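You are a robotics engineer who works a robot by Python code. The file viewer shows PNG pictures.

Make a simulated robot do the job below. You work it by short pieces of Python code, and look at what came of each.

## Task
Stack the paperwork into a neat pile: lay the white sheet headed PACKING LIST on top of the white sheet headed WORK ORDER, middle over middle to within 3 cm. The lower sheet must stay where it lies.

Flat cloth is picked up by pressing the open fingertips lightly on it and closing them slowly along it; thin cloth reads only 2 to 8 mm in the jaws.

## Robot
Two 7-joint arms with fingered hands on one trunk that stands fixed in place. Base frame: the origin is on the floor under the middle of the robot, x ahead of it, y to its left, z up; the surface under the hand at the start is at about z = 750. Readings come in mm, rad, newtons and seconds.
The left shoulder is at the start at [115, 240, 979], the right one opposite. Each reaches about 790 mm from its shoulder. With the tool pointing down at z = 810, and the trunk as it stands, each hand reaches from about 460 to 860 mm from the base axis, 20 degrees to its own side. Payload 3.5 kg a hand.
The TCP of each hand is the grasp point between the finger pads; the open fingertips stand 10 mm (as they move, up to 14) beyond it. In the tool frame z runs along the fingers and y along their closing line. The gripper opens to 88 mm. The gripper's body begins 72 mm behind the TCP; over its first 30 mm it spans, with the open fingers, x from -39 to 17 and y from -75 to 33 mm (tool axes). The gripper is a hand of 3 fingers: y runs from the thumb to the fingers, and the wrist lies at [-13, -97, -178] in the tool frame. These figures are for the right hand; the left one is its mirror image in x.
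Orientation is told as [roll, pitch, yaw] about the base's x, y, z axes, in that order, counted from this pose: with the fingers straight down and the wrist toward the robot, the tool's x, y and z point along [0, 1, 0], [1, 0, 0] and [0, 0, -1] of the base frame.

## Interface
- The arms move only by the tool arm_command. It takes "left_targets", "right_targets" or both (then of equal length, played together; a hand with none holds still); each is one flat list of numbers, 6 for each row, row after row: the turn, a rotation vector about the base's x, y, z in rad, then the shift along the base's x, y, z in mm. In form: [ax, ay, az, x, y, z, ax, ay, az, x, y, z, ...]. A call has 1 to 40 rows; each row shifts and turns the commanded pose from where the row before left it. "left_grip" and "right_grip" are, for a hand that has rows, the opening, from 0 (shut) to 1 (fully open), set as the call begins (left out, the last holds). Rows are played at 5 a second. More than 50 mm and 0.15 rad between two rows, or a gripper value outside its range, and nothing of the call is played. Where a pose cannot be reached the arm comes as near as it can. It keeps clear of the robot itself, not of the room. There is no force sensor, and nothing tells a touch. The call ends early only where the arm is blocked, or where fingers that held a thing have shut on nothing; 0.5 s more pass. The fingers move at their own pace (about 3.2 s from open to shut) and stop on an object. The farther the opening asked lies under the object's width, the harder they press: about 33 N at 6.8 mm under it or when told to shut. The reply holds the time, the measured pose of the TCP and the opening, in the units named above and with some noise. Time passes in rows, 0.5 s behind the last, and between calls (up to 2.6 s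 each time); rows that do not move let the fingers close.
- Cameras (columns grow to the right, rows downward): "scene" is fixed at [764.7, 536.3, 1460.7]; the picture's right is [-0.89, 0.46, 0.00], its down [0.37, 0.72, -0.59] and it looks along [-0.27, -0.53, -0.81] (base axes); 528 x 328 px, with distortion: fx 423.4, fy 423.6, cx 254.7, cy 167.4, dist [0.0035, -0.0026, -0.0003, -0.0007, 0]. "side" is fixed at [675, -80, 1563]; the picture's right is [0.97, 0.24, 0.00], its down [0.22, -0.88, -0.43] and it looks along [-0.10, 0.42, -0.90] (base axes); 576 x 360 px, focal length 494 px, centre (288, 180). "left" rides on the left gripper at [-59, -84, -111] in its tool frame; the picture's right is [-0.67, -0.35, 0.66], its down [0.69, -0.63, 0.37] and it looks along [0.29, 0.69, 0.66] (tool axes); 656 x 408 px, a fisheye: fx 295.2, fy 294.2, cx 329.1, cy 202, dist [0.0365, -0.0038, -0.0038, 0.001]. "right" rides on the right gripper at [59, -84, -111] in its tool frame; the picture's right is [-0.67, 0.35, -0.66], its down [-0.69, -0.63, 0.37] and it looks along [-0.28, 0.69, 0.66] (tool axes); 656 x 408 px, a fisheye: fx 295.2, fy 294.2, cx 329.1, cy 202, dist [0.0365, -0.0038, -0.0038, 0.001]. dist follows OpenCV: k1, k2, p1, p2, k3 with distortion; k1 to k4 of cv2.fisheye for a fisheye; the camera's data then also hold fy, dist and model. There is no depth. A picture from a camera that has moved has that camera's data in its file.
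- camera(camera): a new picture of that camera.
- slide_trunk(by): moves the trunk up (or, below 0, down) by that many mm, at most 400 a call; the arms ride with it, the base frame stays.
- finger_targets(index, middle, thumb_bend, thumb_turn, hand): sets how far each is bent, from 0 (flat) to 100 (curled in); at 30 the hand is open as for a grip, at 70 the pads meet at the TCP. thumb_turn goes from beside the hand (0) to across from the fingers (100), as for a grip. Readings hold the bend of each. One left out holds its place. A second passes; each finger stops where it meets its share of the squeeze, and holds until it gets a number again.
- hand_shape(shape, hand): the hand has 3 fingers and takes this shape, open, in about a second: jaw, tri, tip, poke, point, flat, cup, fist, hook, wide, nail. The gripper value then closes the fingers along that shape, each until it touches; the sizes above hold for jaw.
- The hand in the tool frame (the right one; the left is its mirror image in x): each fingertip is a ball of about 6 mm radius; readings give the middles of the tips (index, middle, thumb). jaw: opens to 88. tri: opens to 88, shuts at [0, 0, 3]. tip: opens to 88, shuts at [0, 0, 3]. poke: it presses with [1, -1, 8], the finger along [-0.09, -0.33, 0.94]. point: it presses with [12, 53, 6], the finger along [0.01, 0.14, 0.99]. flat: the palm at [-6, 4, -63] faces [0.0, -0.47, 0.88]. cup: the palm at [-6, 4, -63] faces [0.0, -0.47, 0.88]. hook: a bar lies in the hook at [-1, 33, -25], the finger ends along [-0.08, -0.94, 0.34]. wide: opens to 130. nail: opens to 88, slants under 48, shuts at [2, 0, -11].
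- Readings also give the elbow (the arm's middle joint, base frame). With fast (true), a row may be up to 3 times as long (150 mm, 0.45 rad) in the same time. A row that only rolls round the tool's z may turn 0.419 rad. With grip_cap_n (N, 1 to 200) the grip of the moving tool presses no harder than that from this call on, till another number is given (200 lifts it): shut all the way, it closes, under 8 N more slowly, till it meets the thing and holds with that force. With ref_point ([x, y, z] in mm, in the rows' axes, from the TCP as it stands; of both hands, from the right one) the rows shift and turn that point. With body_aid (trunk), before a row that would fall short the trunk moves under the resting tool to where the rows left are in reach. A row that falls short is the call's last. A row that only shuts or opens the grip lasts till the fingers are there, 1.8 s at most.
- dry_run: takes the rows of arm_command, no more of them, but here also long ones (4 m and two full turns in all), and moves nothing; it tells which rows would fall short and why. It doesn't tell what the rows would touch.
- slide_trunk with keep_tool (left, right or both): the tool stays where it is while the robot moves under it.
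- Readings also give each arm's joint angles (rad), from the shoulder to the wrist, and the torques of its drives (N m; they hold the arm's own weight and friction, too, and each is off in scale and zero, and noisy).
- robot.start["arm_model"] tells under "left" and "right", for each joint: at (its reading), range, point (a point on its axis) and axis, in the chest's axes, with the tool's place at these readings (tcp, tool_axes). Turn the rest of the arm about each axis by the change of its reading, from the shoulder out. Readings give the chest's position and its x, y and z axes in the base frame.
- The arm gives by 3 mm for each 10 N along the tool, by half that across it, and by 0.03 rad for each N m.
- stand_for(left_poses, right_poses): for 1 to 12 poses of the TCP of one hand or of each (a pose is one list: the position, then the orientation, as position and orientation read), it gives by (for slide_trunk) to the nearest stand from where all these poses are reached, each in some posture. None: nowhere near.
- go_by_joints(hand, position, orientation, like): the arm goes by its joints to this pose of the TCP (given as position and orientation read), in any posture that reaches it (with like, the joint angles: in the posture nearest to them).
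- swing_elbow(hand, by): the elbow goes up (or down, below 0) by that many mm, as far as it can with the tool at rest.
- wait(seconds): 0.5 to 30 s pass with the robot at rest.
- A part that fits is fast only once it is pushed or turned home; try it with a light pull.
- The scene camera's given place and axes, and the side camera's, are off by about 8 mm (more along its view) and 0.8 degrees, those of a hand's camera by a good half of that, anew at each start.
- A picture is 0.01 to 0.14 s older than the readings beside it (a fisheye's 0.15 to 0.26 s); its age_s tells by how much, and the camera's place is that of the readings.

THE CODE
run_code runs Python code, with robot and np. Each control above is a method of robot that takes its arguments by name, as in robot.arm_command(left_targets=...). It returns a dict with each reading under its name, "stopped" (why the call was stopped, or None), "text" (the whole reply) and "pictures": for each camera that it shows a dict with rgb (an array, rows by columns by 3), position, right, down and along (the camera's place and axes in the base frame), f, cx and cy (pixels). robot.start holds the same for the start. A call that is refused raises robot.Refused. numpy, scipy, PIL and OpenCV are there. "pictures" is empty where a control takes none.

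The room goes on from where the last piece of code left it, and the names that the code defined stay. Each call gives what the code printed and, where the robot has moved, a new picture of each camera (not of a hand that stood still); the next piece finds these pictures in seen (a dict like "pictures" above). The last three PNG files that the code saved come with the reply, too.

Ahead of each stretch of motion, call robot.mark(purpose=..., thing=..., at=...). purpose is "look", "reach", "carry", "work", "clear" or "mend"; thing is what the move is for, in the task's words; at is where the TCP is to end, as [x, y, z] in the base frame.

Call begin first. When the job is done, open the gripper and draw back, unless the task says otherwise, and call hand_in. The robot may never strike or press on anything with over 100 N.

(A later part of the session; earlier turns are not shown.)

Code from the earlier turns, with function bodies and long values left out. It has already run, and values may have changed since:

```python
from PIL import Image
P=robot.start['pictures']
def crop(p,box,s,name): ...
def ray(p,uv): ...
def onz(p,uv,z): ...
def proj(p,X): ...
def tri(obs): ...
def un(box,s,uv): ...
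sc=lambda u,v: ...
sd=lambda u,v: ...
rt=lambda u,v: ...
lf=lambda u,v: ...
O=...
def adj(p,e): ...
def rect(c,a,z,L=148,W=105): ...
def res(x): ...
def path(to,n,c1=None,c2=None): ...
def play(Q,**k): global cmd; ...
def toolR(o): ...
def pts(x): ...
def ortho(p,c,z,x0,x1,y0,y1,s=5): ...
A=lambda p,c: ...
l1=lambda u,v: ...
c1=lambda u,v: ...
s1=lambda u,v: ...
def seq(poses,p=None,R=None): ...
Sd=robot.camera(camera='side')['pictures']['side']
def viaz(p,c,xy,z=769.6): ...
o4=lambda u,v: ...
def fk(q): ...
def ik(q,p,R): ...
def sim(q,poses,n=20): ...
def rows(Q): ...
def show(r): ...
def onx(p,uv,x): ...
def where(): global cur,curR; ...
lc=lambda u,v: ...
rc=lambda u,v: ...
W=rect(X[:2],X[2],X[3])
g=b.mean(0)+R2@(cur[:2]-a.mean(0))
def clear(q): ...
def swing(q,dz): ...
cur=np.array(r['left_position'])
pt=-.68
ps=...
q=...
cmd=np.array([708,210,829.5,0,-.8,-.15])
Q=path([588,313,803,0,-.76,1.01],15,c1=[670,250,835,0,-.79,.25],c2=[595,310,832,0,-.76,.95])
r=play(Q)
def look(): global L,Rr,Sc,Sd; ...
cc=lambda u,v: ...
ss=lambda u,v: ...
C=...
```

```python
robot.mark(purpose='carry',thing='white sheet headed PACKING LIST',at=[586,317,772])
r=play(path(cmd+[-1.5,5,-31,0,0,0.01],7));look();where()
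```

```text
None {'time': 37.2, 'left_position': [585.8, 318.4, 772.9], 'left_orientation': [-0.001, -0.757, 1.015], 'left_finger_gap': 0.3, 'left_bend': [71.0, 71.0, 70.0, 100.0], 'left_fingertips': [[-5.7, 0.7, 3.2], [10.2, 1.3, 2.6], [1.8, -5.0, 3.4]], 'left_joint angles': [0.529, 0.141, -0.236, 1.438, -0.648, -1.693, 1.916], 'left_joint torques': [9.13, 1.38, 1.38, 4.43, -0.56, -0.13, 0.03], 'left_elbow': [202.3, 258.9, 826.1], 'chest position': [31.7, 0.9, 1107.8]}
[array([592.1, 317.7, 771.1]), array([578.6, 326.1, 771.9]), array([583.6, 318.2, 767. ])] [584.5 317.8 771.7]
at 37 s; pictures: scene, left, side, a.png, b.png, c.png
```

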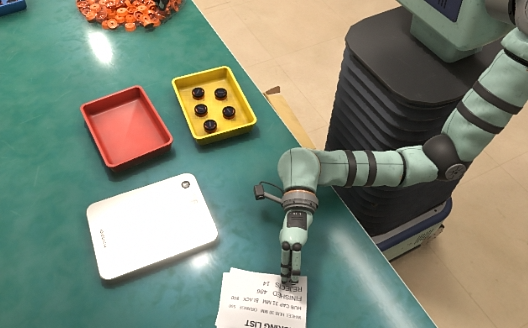

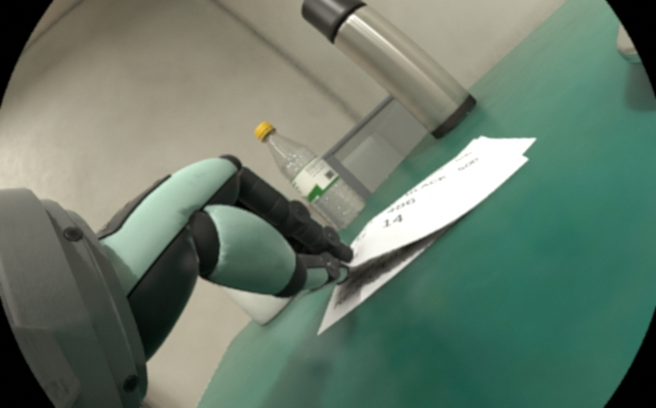

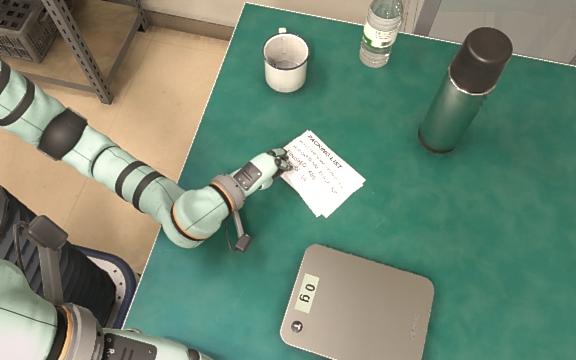

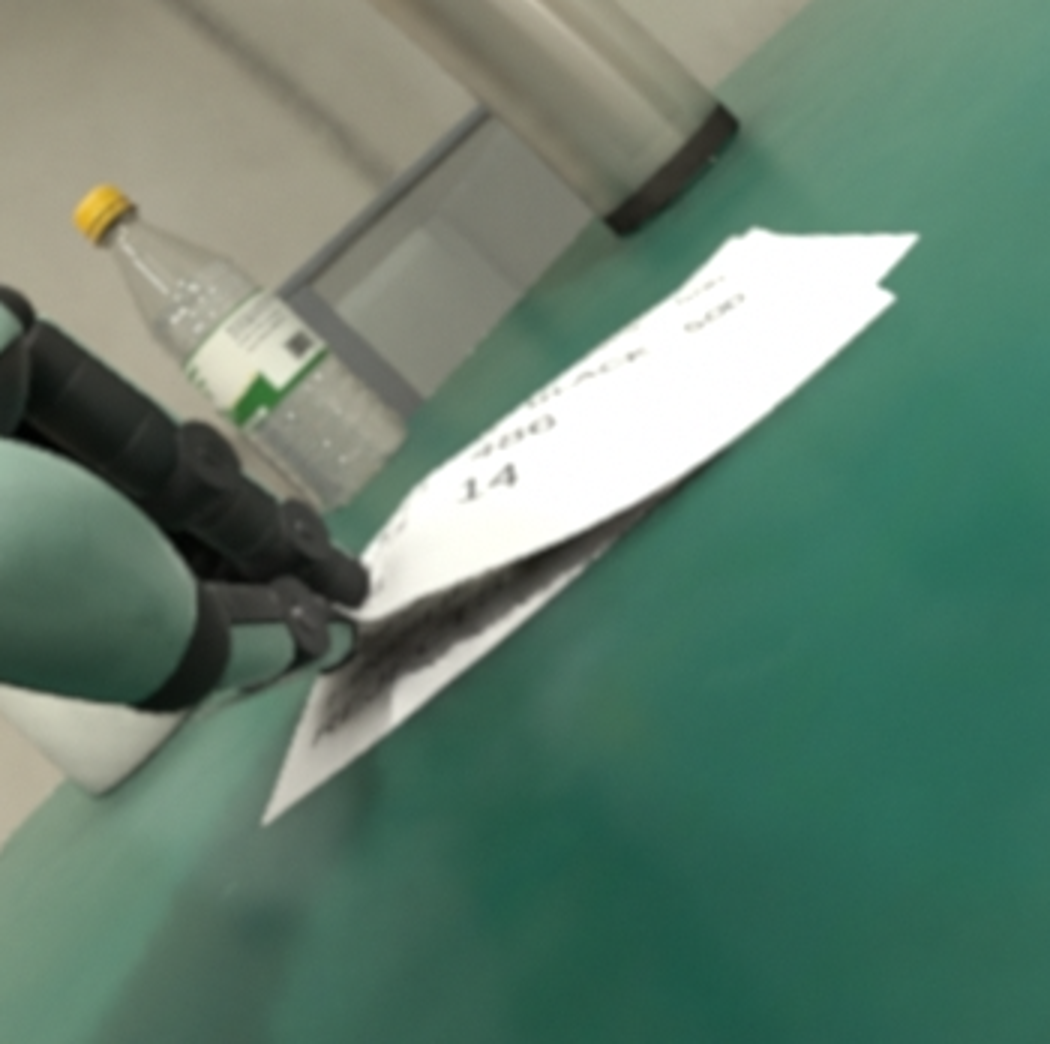

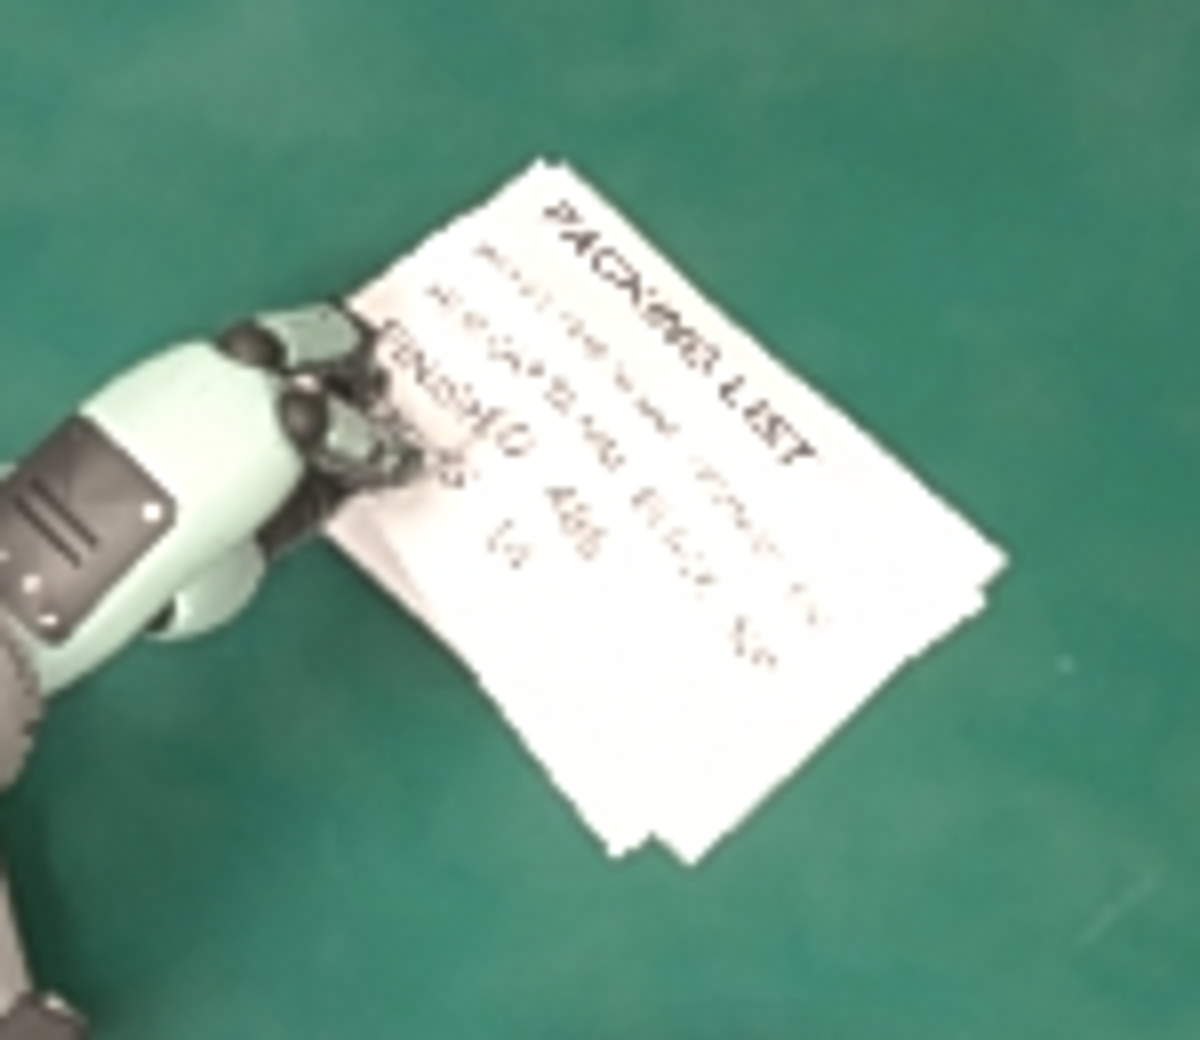

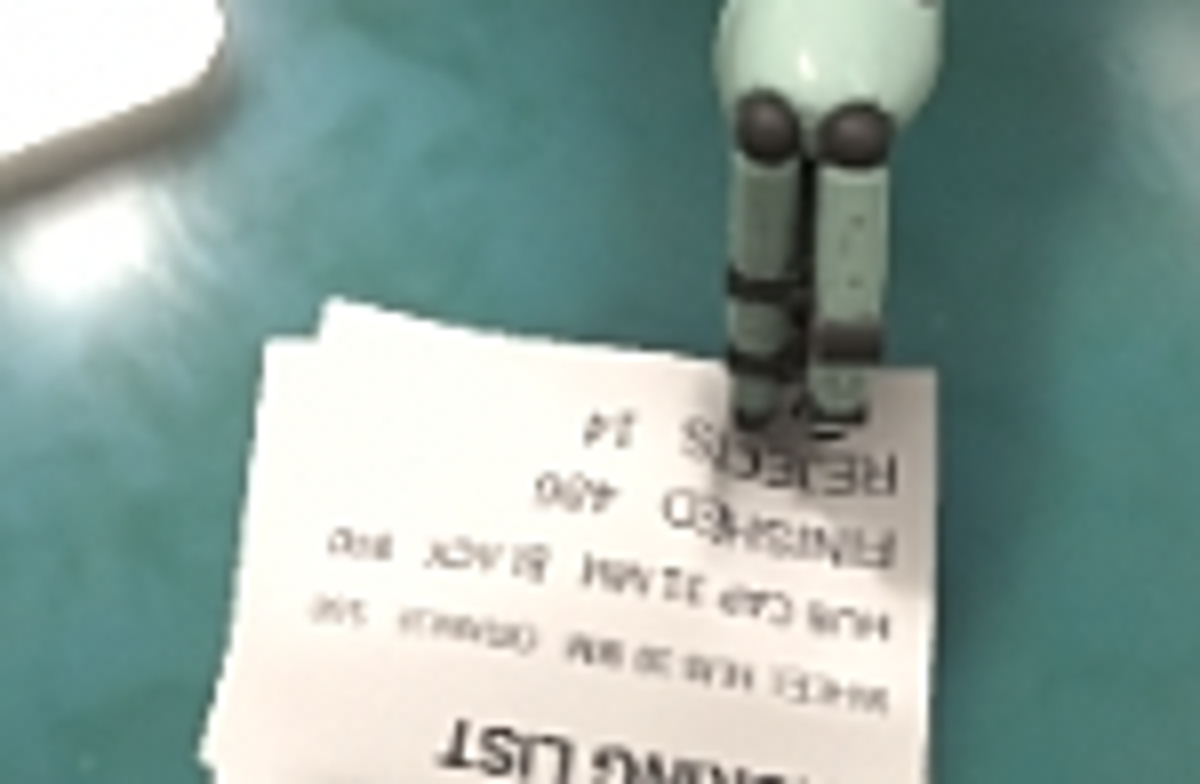

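```python
print([onz(*ss(*uv),751) for uv in [(617,859),(987,603),(540,157),(691,868),(1010,557),(565,160)]])
robot.mark(purpose='clear',thing='white sheet headed PACKING LIST',at=[566,288,776])
r=play(path(cmd+[0,0,2,0,0,0],4),left_grip=0.2);look();where()
```

```text
[array([662.4, 244.1, 751. ]), array([730.1, 324.8, 751. ]), array([606.2, 414.1, 751. ]), array([678.5, 246. , 751. ]), array([733.1, 337.4, 751. ]), array([612.2, 414.7, 751. ])]
None {'time': 38.7, 'left_position': [586.7, 318.2, 774.7], 'left_orientation': [-0.001, -0.757, 1.015], 'left_finger_gap': 17.9, 'left_bend': [62.0, 61.0, 62.0, 100.0], 'left_fingertips': [[-5.5, 14.0, 2.8], [10.5, 15.3, 3.0], [-0.5, -16.0, 2.5]], 'left_joint angles': [0.529, 0.141, -0.234, 1.443, -0.646, -1.693, 1.911], 'left_joint torques': [9.82, 0.94, 1.36, 4.67, -0.59, -0.16, 0.07], 'left_elbow': [202.3, 258.9, 826.1], 'chest position': [31.7, 1.0, 1107.8]}
[array([597.8, 325.6, 782.3]), array([584.7, 334.9, 783. ]), array([581.9, 309.5, 761.9])] [586.3 317.  772.7]
at 39 s; pictures: scene, left, side, a.png, b.png, c.png
```

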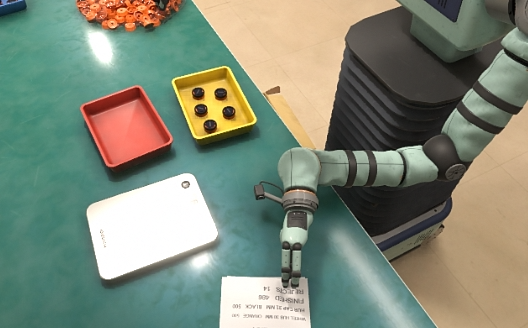

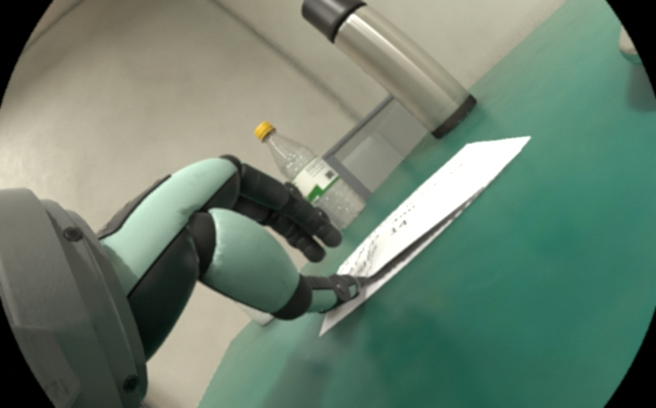

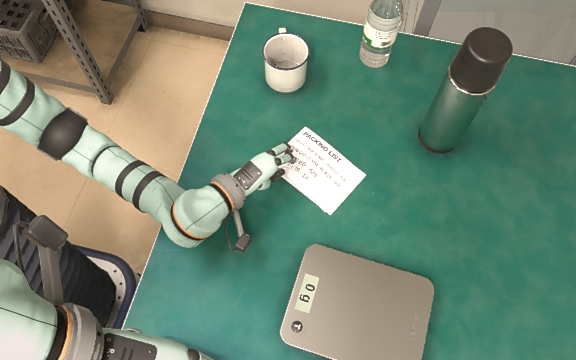

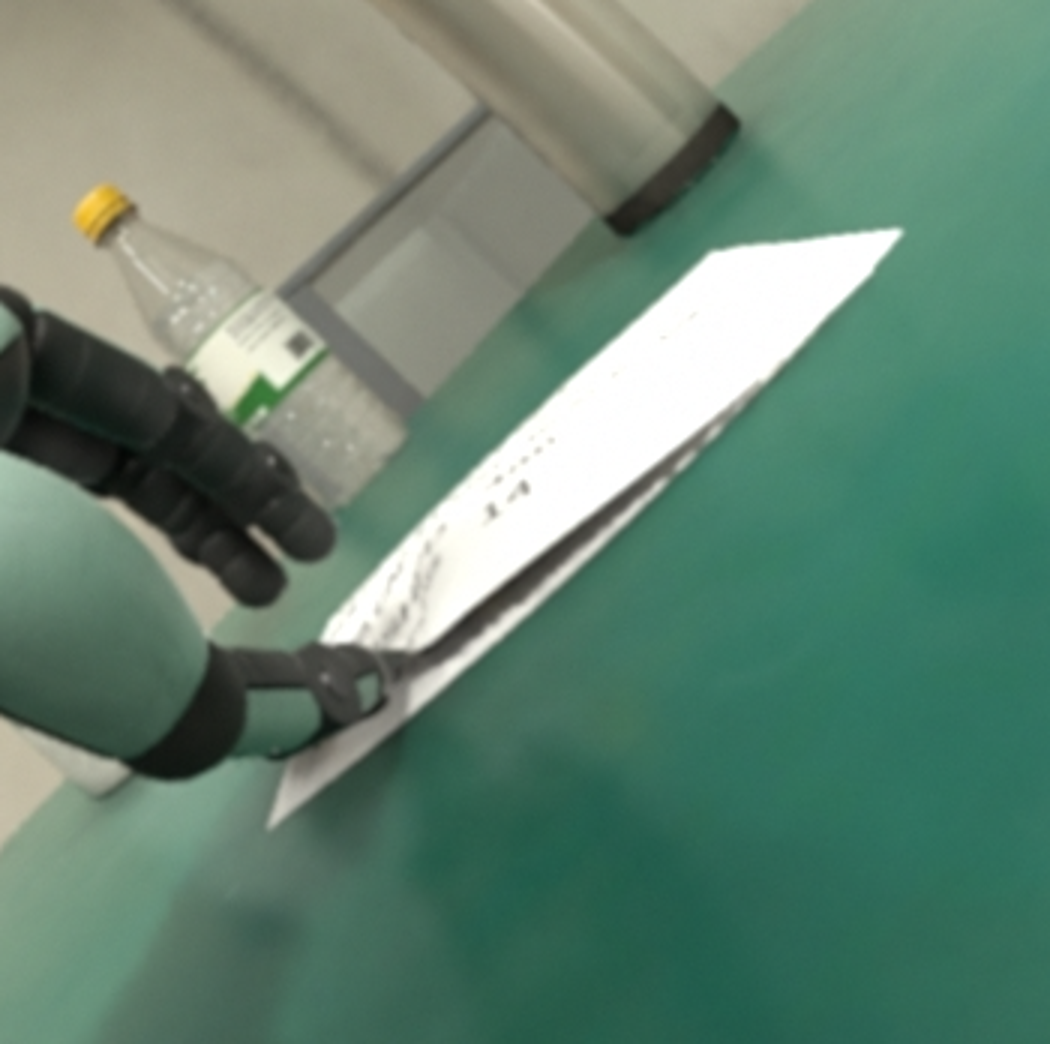

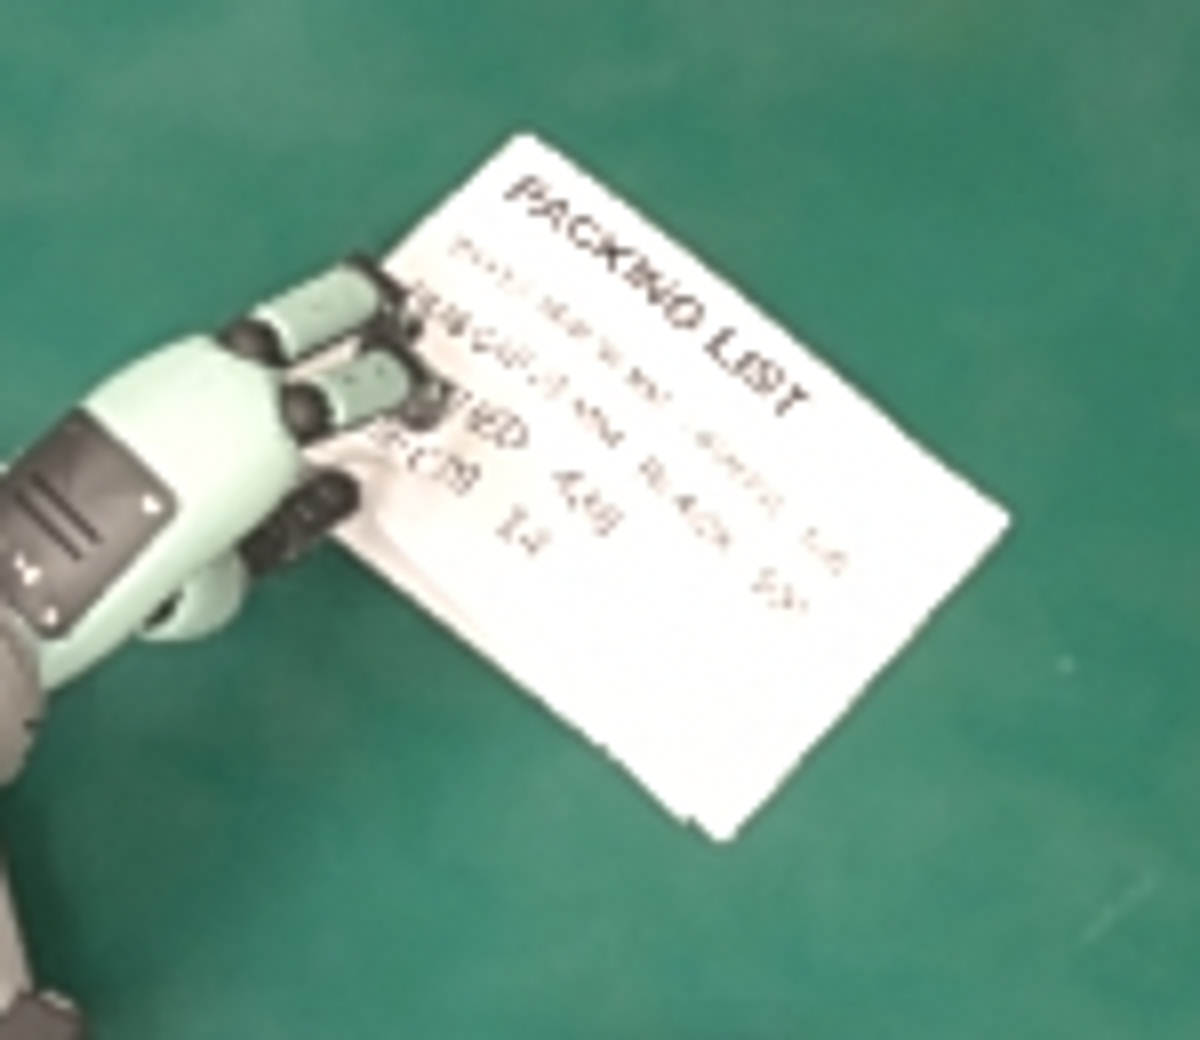

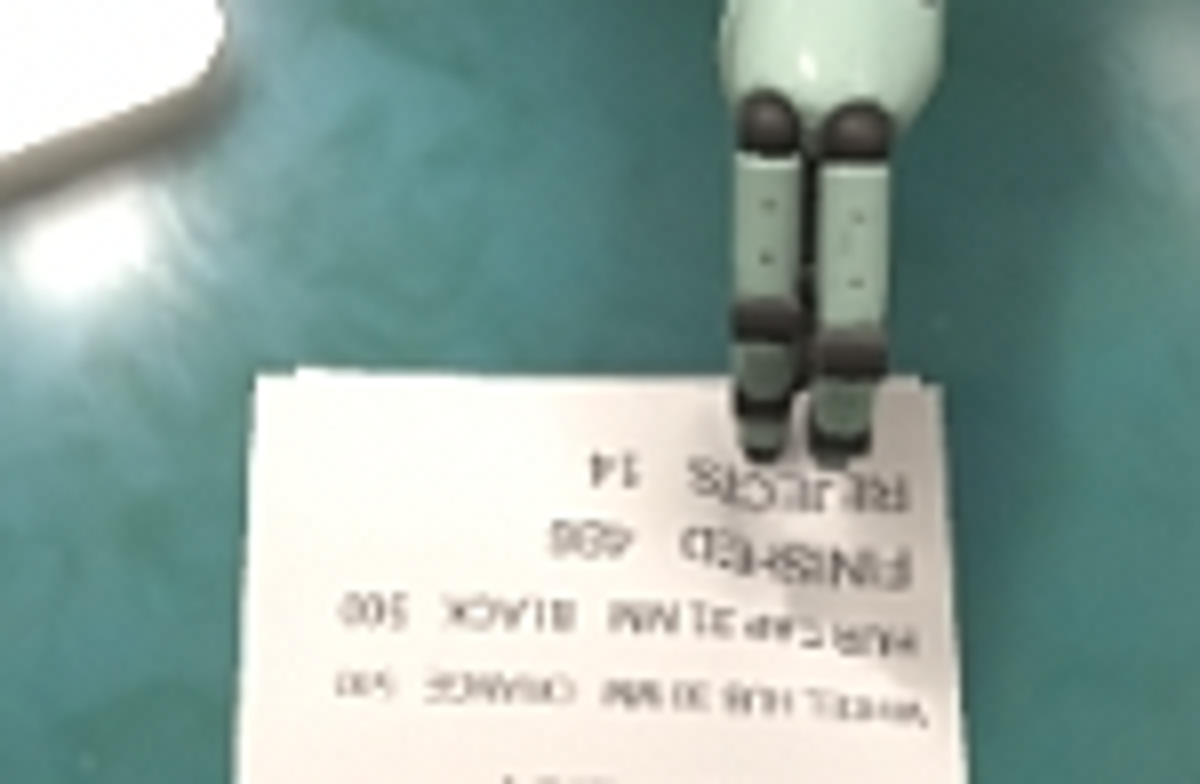

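```python
u=np.array([np.cos(1.02),np.sin(1.02)])
robot.mark(purpose='clear',thing='white sheet headed PACKING LIST',at=[564,281,800])
r=play(path(cmd+np.r_[-42*u,26,0,.1,0],8,c1=cmd+np.r_[-20*u,2,0,0,0],c2=cmd+np.r_[-34*u,8,0,.04,0]));look();where()
Image.fromarray(np.concatenate([ortho(P['side'],'side',751,520,770,215,455,3),ortho(Sd,'side',751,520,770,215,455,3)],1)).save('b.png')
```

```text
None {'time': 41.0, 'left_position': [565.1, 282.4, 800.6], 'left_orientation': [-0.002, -0.658, 1.016], 'left_finger_gap': 17.9, 'left_bend': [62.0, 61.0, 62.0, 100.0], 'left_fingertips': [[-5.5, 14.0, 2.8], [10.5, 15.3, 3.0], [-0.5, -16.0, 2.5]], 'left_joint angles': [0.51, 0.052, -0.223, 1.616, -0.569, -1.813, 1.789], 'left_joint torques': [9.47, -0.22, 0.58, 4.28, -0.49, -0.08, 0.02], 'left_elbow': [193.3, 232.6, 822.4], 'chest position': [31.5, 0.8, 1108.2]}
[array([576.5, 290.4, 807. ]), array([563.5, 299.8, 807.6]), array([559.7, 272.7, 788.8])] [564. 281. 800.]
at 41 s; pictures: scene, left, side, a.png, c.png, b.png
```

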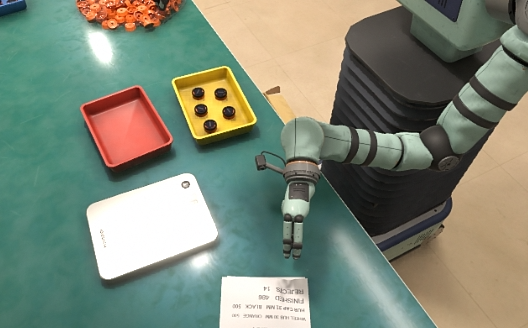

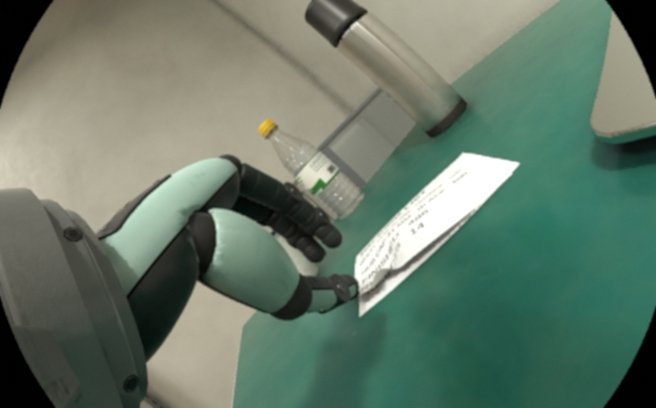

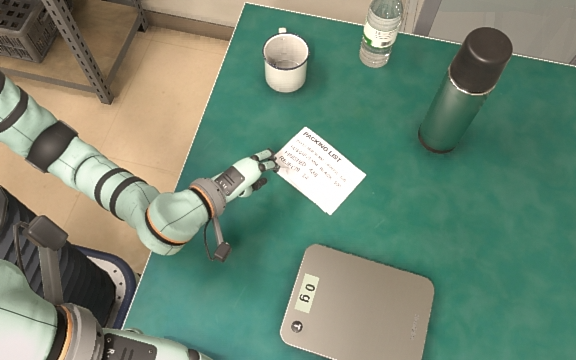

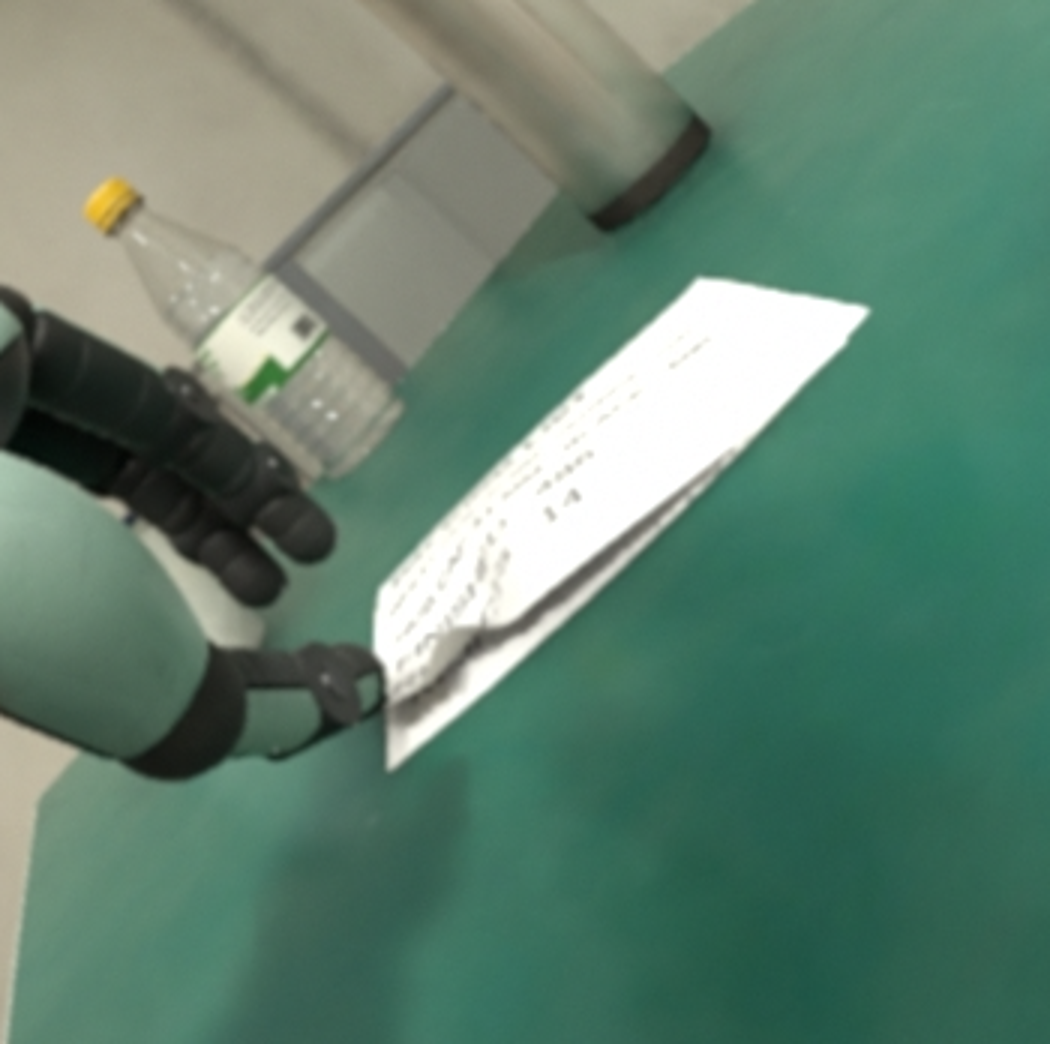

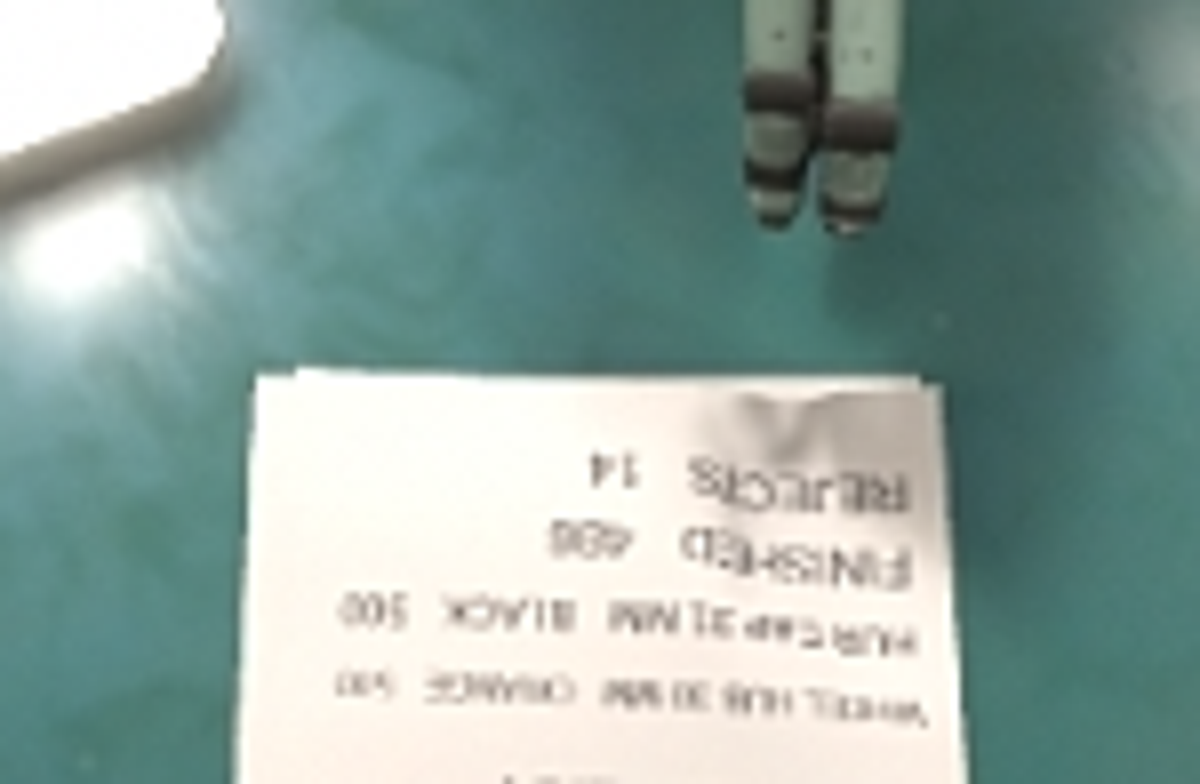

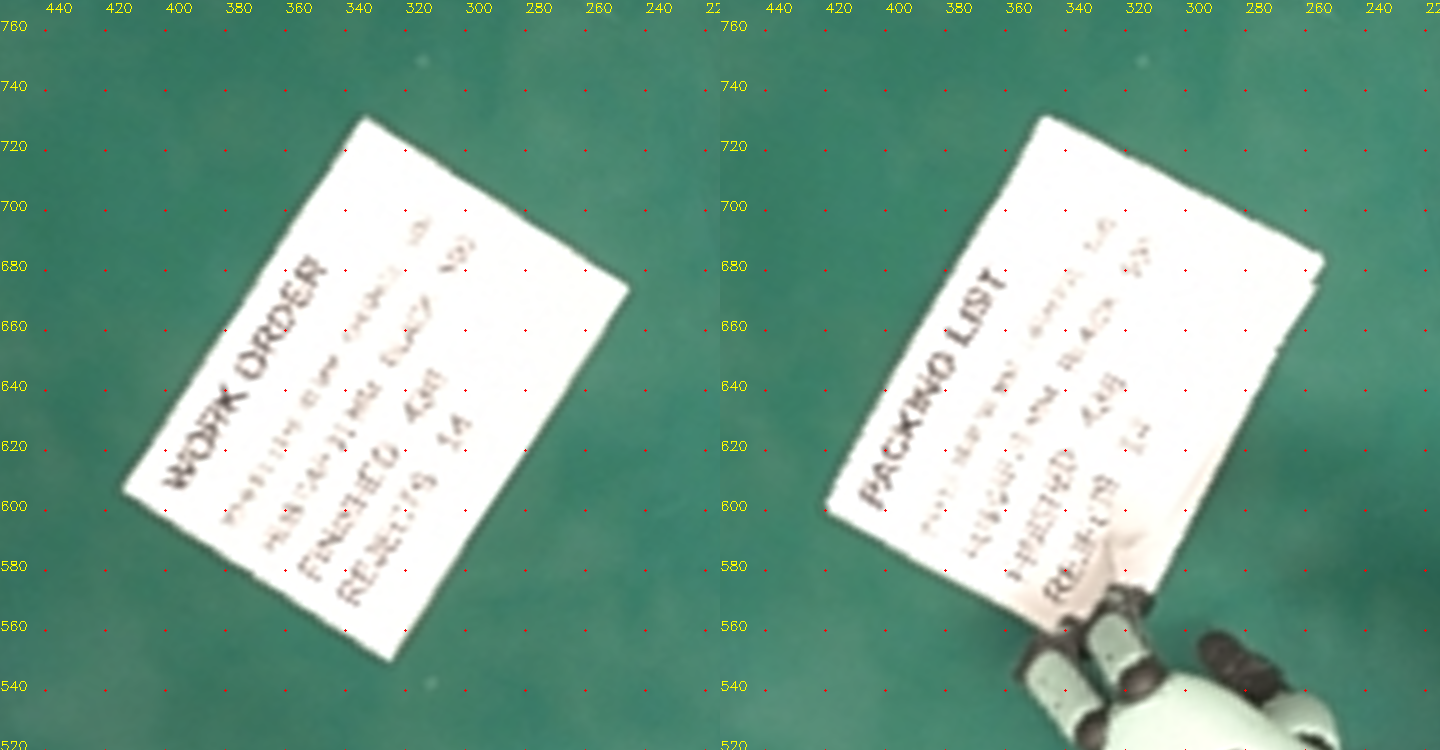

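```python
wBR=tri([lc(872,308),cc(255,377)]);wBL=tri([lc(387,773),cc(922,374)]);print('WO',wBR,wBL)
a,b=onz(*cc(255,377),750.8),onz(*cc(922,374),750.8);a0,b0=[onz(A(P['scene'],'scene'),O['scene'][k][1],750.8) for k in('wBR','wBL')]
def mid(a,b):
    l=(b-a)[:2];l/=np.linalg.norm(l);uu=np.array([l[1],-l[0]]);return (a+b)[:2]/2+52.5*uu,np.degrees(np.arctan2(uu[1],uu[0]))
print('WO now',mid(a,b),'start',mid(a0,b0))
pBR=tri([lc(848,342),cc(297,366),ss(685,826)]);pBL=tri([lc(386,706),cc(943,385)]);pTR=tri([lc(698,276),ss(1014,517)]);pTL=tri([lc(378,588),ss(522,130)])
print(pBR,pBL,pTR,pTL,'mid',(pBR[0]+pBL[0]+pTR[0]+pTL[0])/4)
print('dent',tri([lc(480,628),cc(785,400)]),'14',tri([lc(562,506),cc(614,467),ss(523,533)]),'486',tri([lc(566,472),cc(594,540),ss(588,503)]))
av=np.mean([robot.camera(camera='scene')['pictures']['scene']['rgb'].astype(float) for _ in range(4)],0)
crop({'rgb':np.clip((av-190)*3.9,0,255).astype(np.uint8)},(205,262,325,328),10,'a.png')
crop(Rr,(0,60,130,160),8,'b.png')
```

```text
WO (array([684.7, 255. , 751.5]), [0.5, 0.5]) (array([552.2, 321.7, 751.6]), [0.7, 0.7])
WO now (array([642.5, 334.7]), np.float64(63.11567637860181)) start (array([640.8, 330.2]), np.float64(57.18920906597954))
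(array([675. , 256.5, 751.1]), [1.5, 0.6, 1.1]) (array([558.6, 328.3, 761.5]), [5.4, 5.4]) (array([731.8, 347.5, 752.2]), [0.6, 0.6]) (array([600.7, 419.3, 752.5]), [0.2, 0.2]) mid [641.5 337.9 754.3]
dent (array([587.4, 314.9, 759.7]), [2.4, 2.4]) 14 (array([625.1, 312.1, 761.2]), [1.1, 0.6, 0.8]) 486 (array([637.1, 323.7, 760.6]), [0.9, 0.5, 1.3])
at 41 s; pictures: a.png, b.png
```

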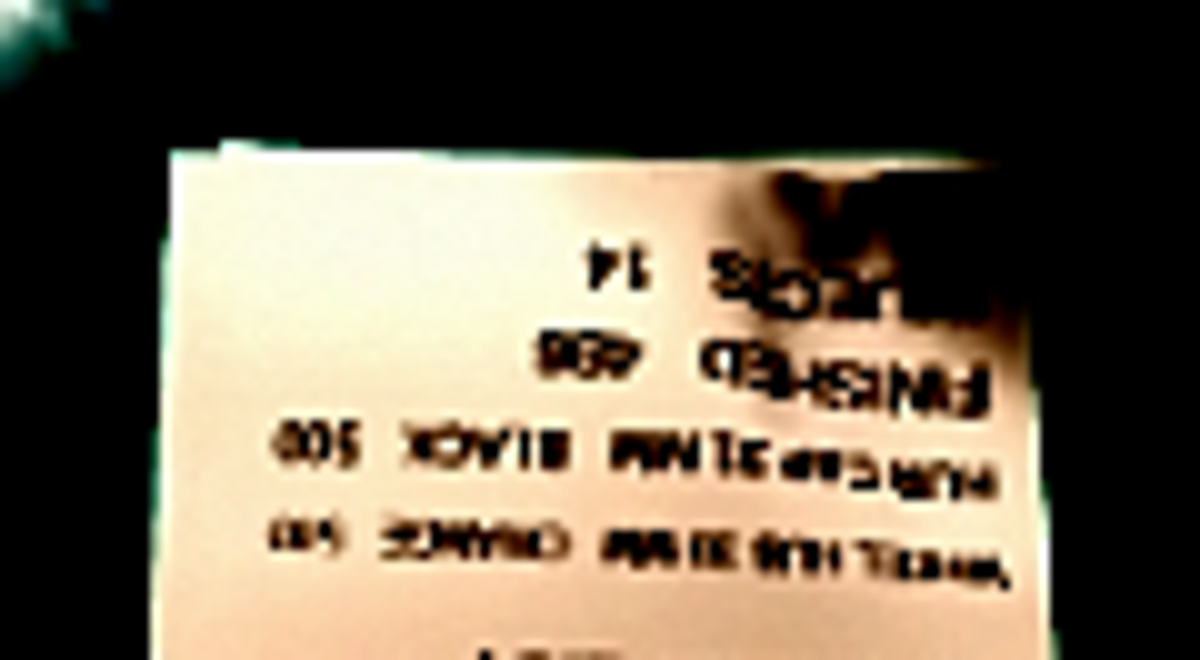

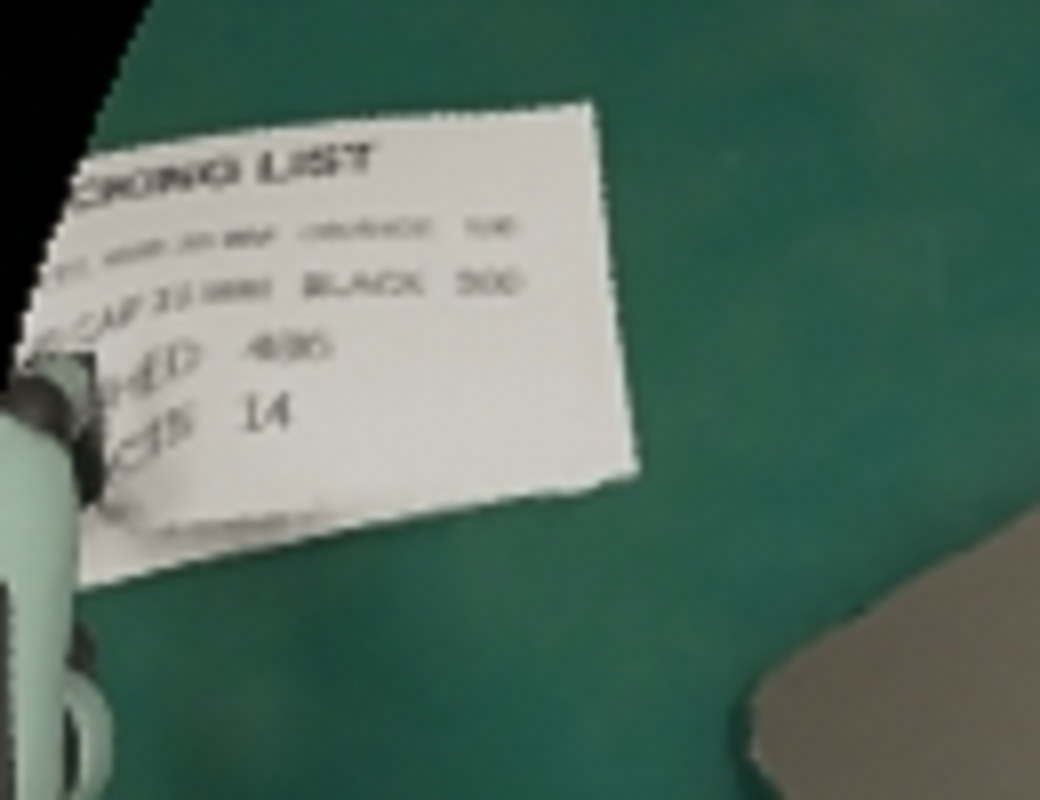

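```python
Q=path([530,285,910,0,-.35,.6],10,c1=cmd+[-5,-3,40,0,.08,-.08])
d=robot.dry_run(left_targets=rows(Q))['text'];print(d)
if 'every row' in d:
    robot.mark(purpose='clear',thing='white sheet headed PACKING LIST',at=[530,285,910])
    r=play(Q,left_grip=1.0,grip_cap_n=200)
look()
Image.fromarray(np.concatenate([ortho(P['side'],'side',751,520,770,215,455,3),ortho(L,'left',751,520,770,215,455,3)],1)).save('b.png')
```

```text
every row is in reach
left fingertips at the last pose, as now bent (base frame): [[544.0, 289.0, 913.0], [537.0, 302.0, 913.0], [518.0, 277.0, 903.0]]
None {'time': 43.4, 'left_position': [529.0, 284.2, 911.5], 'left_orientation': [-0.004, -0.355, 0.597], 'left_finger_gap': 79.8, 'left_bend': [33.0, 30.0, 36.0, 98.0], 'left_fingertips': [[-5.7, 45.8, 2.4], [9.8, 49.8, 3.3], [-0.8, -49.9, 1.4]], 'left_joint angles': [0.559, 0.225, -0.052, 2.19, 0.326, -2.176, 1.337], 'left_joint torques': [8.55, 1.41, 1.62, 3.09, -0.37, 0.04, 0.0], 'left_elbow': [213.6, 289.7, 835.1], 'chest position': [31.4, 1.2, 1108.0]}
at 44 s; pictures: scene, left, side, a.png, c.png, b.png
```

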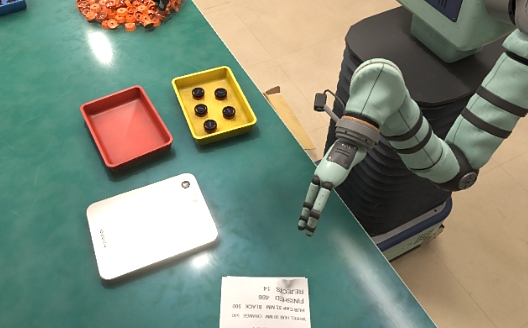

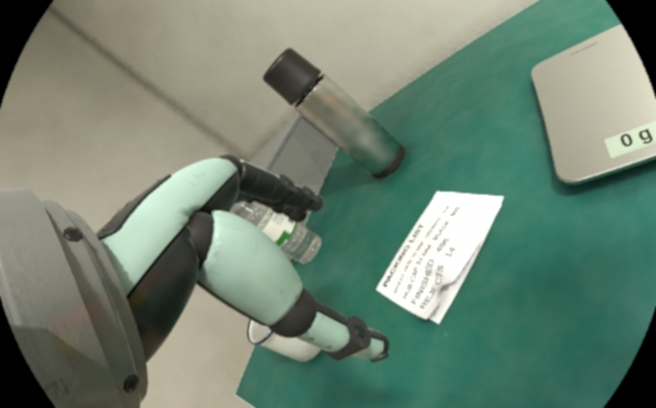

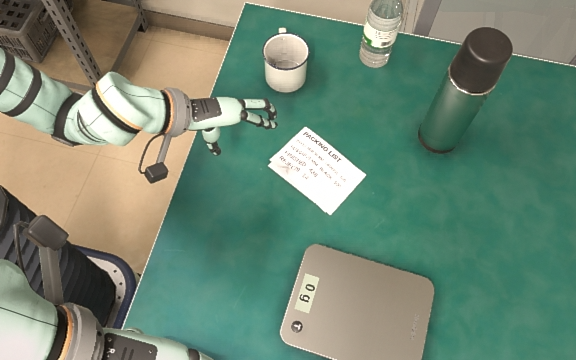

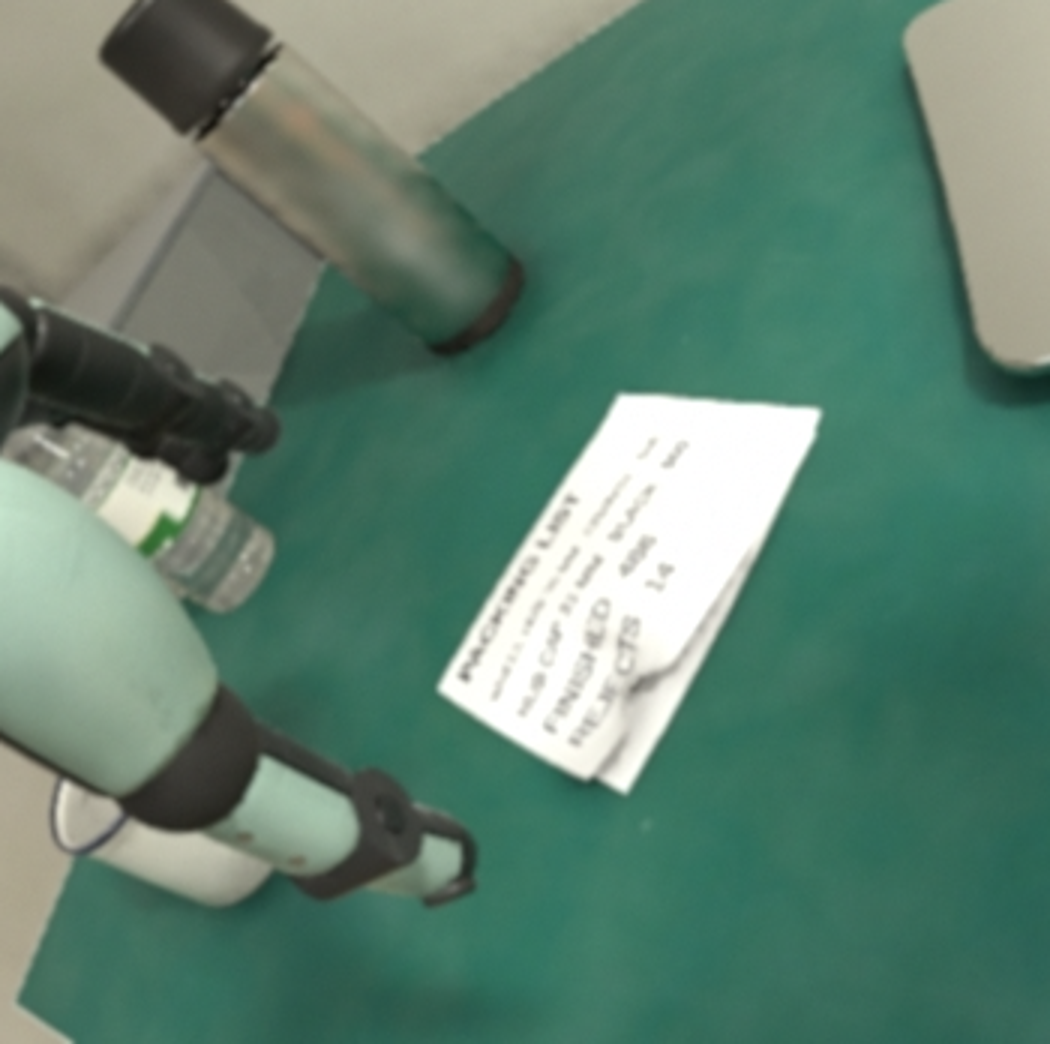

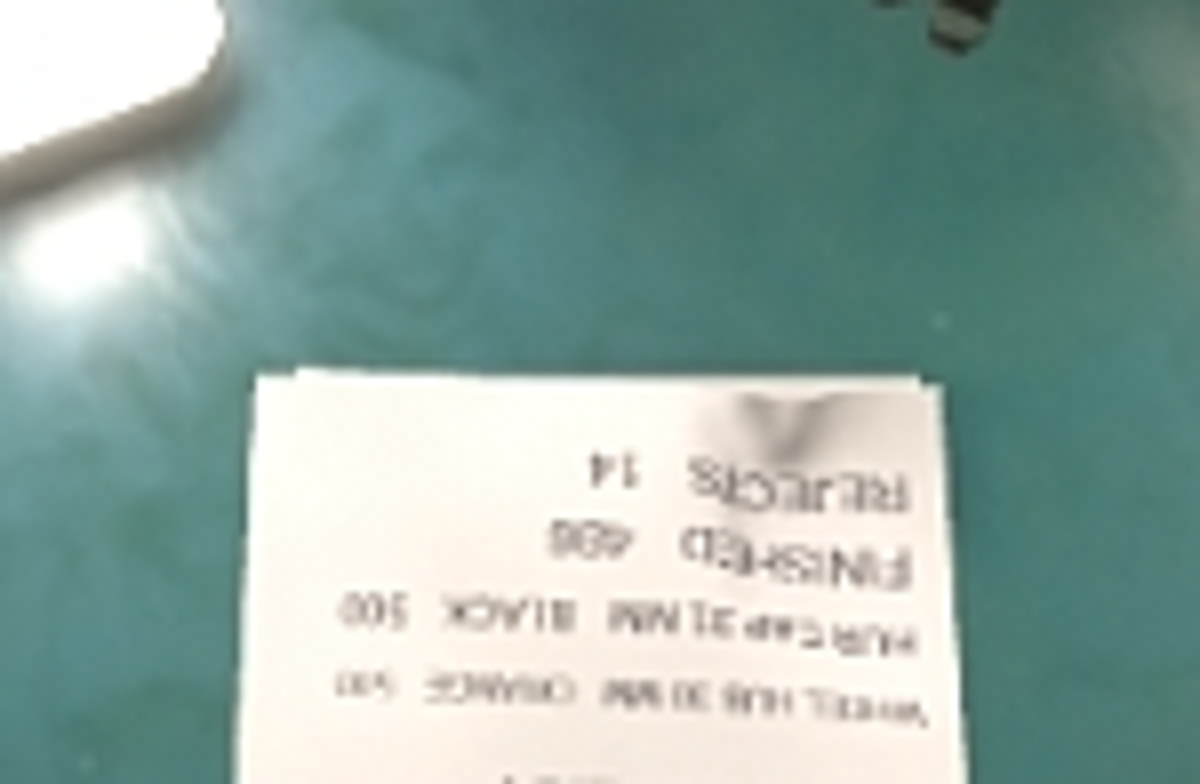

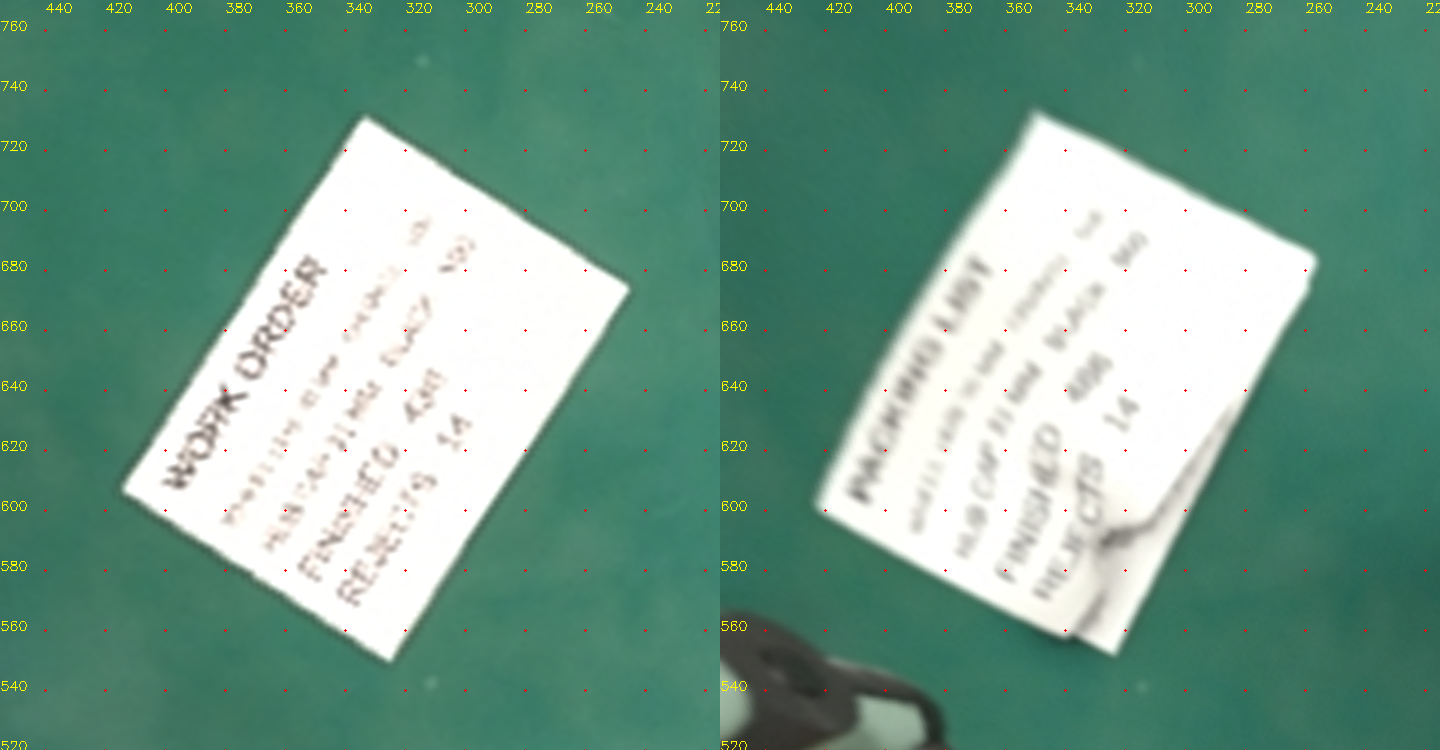

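Request:
hand_in()

```text
Handed in.
```

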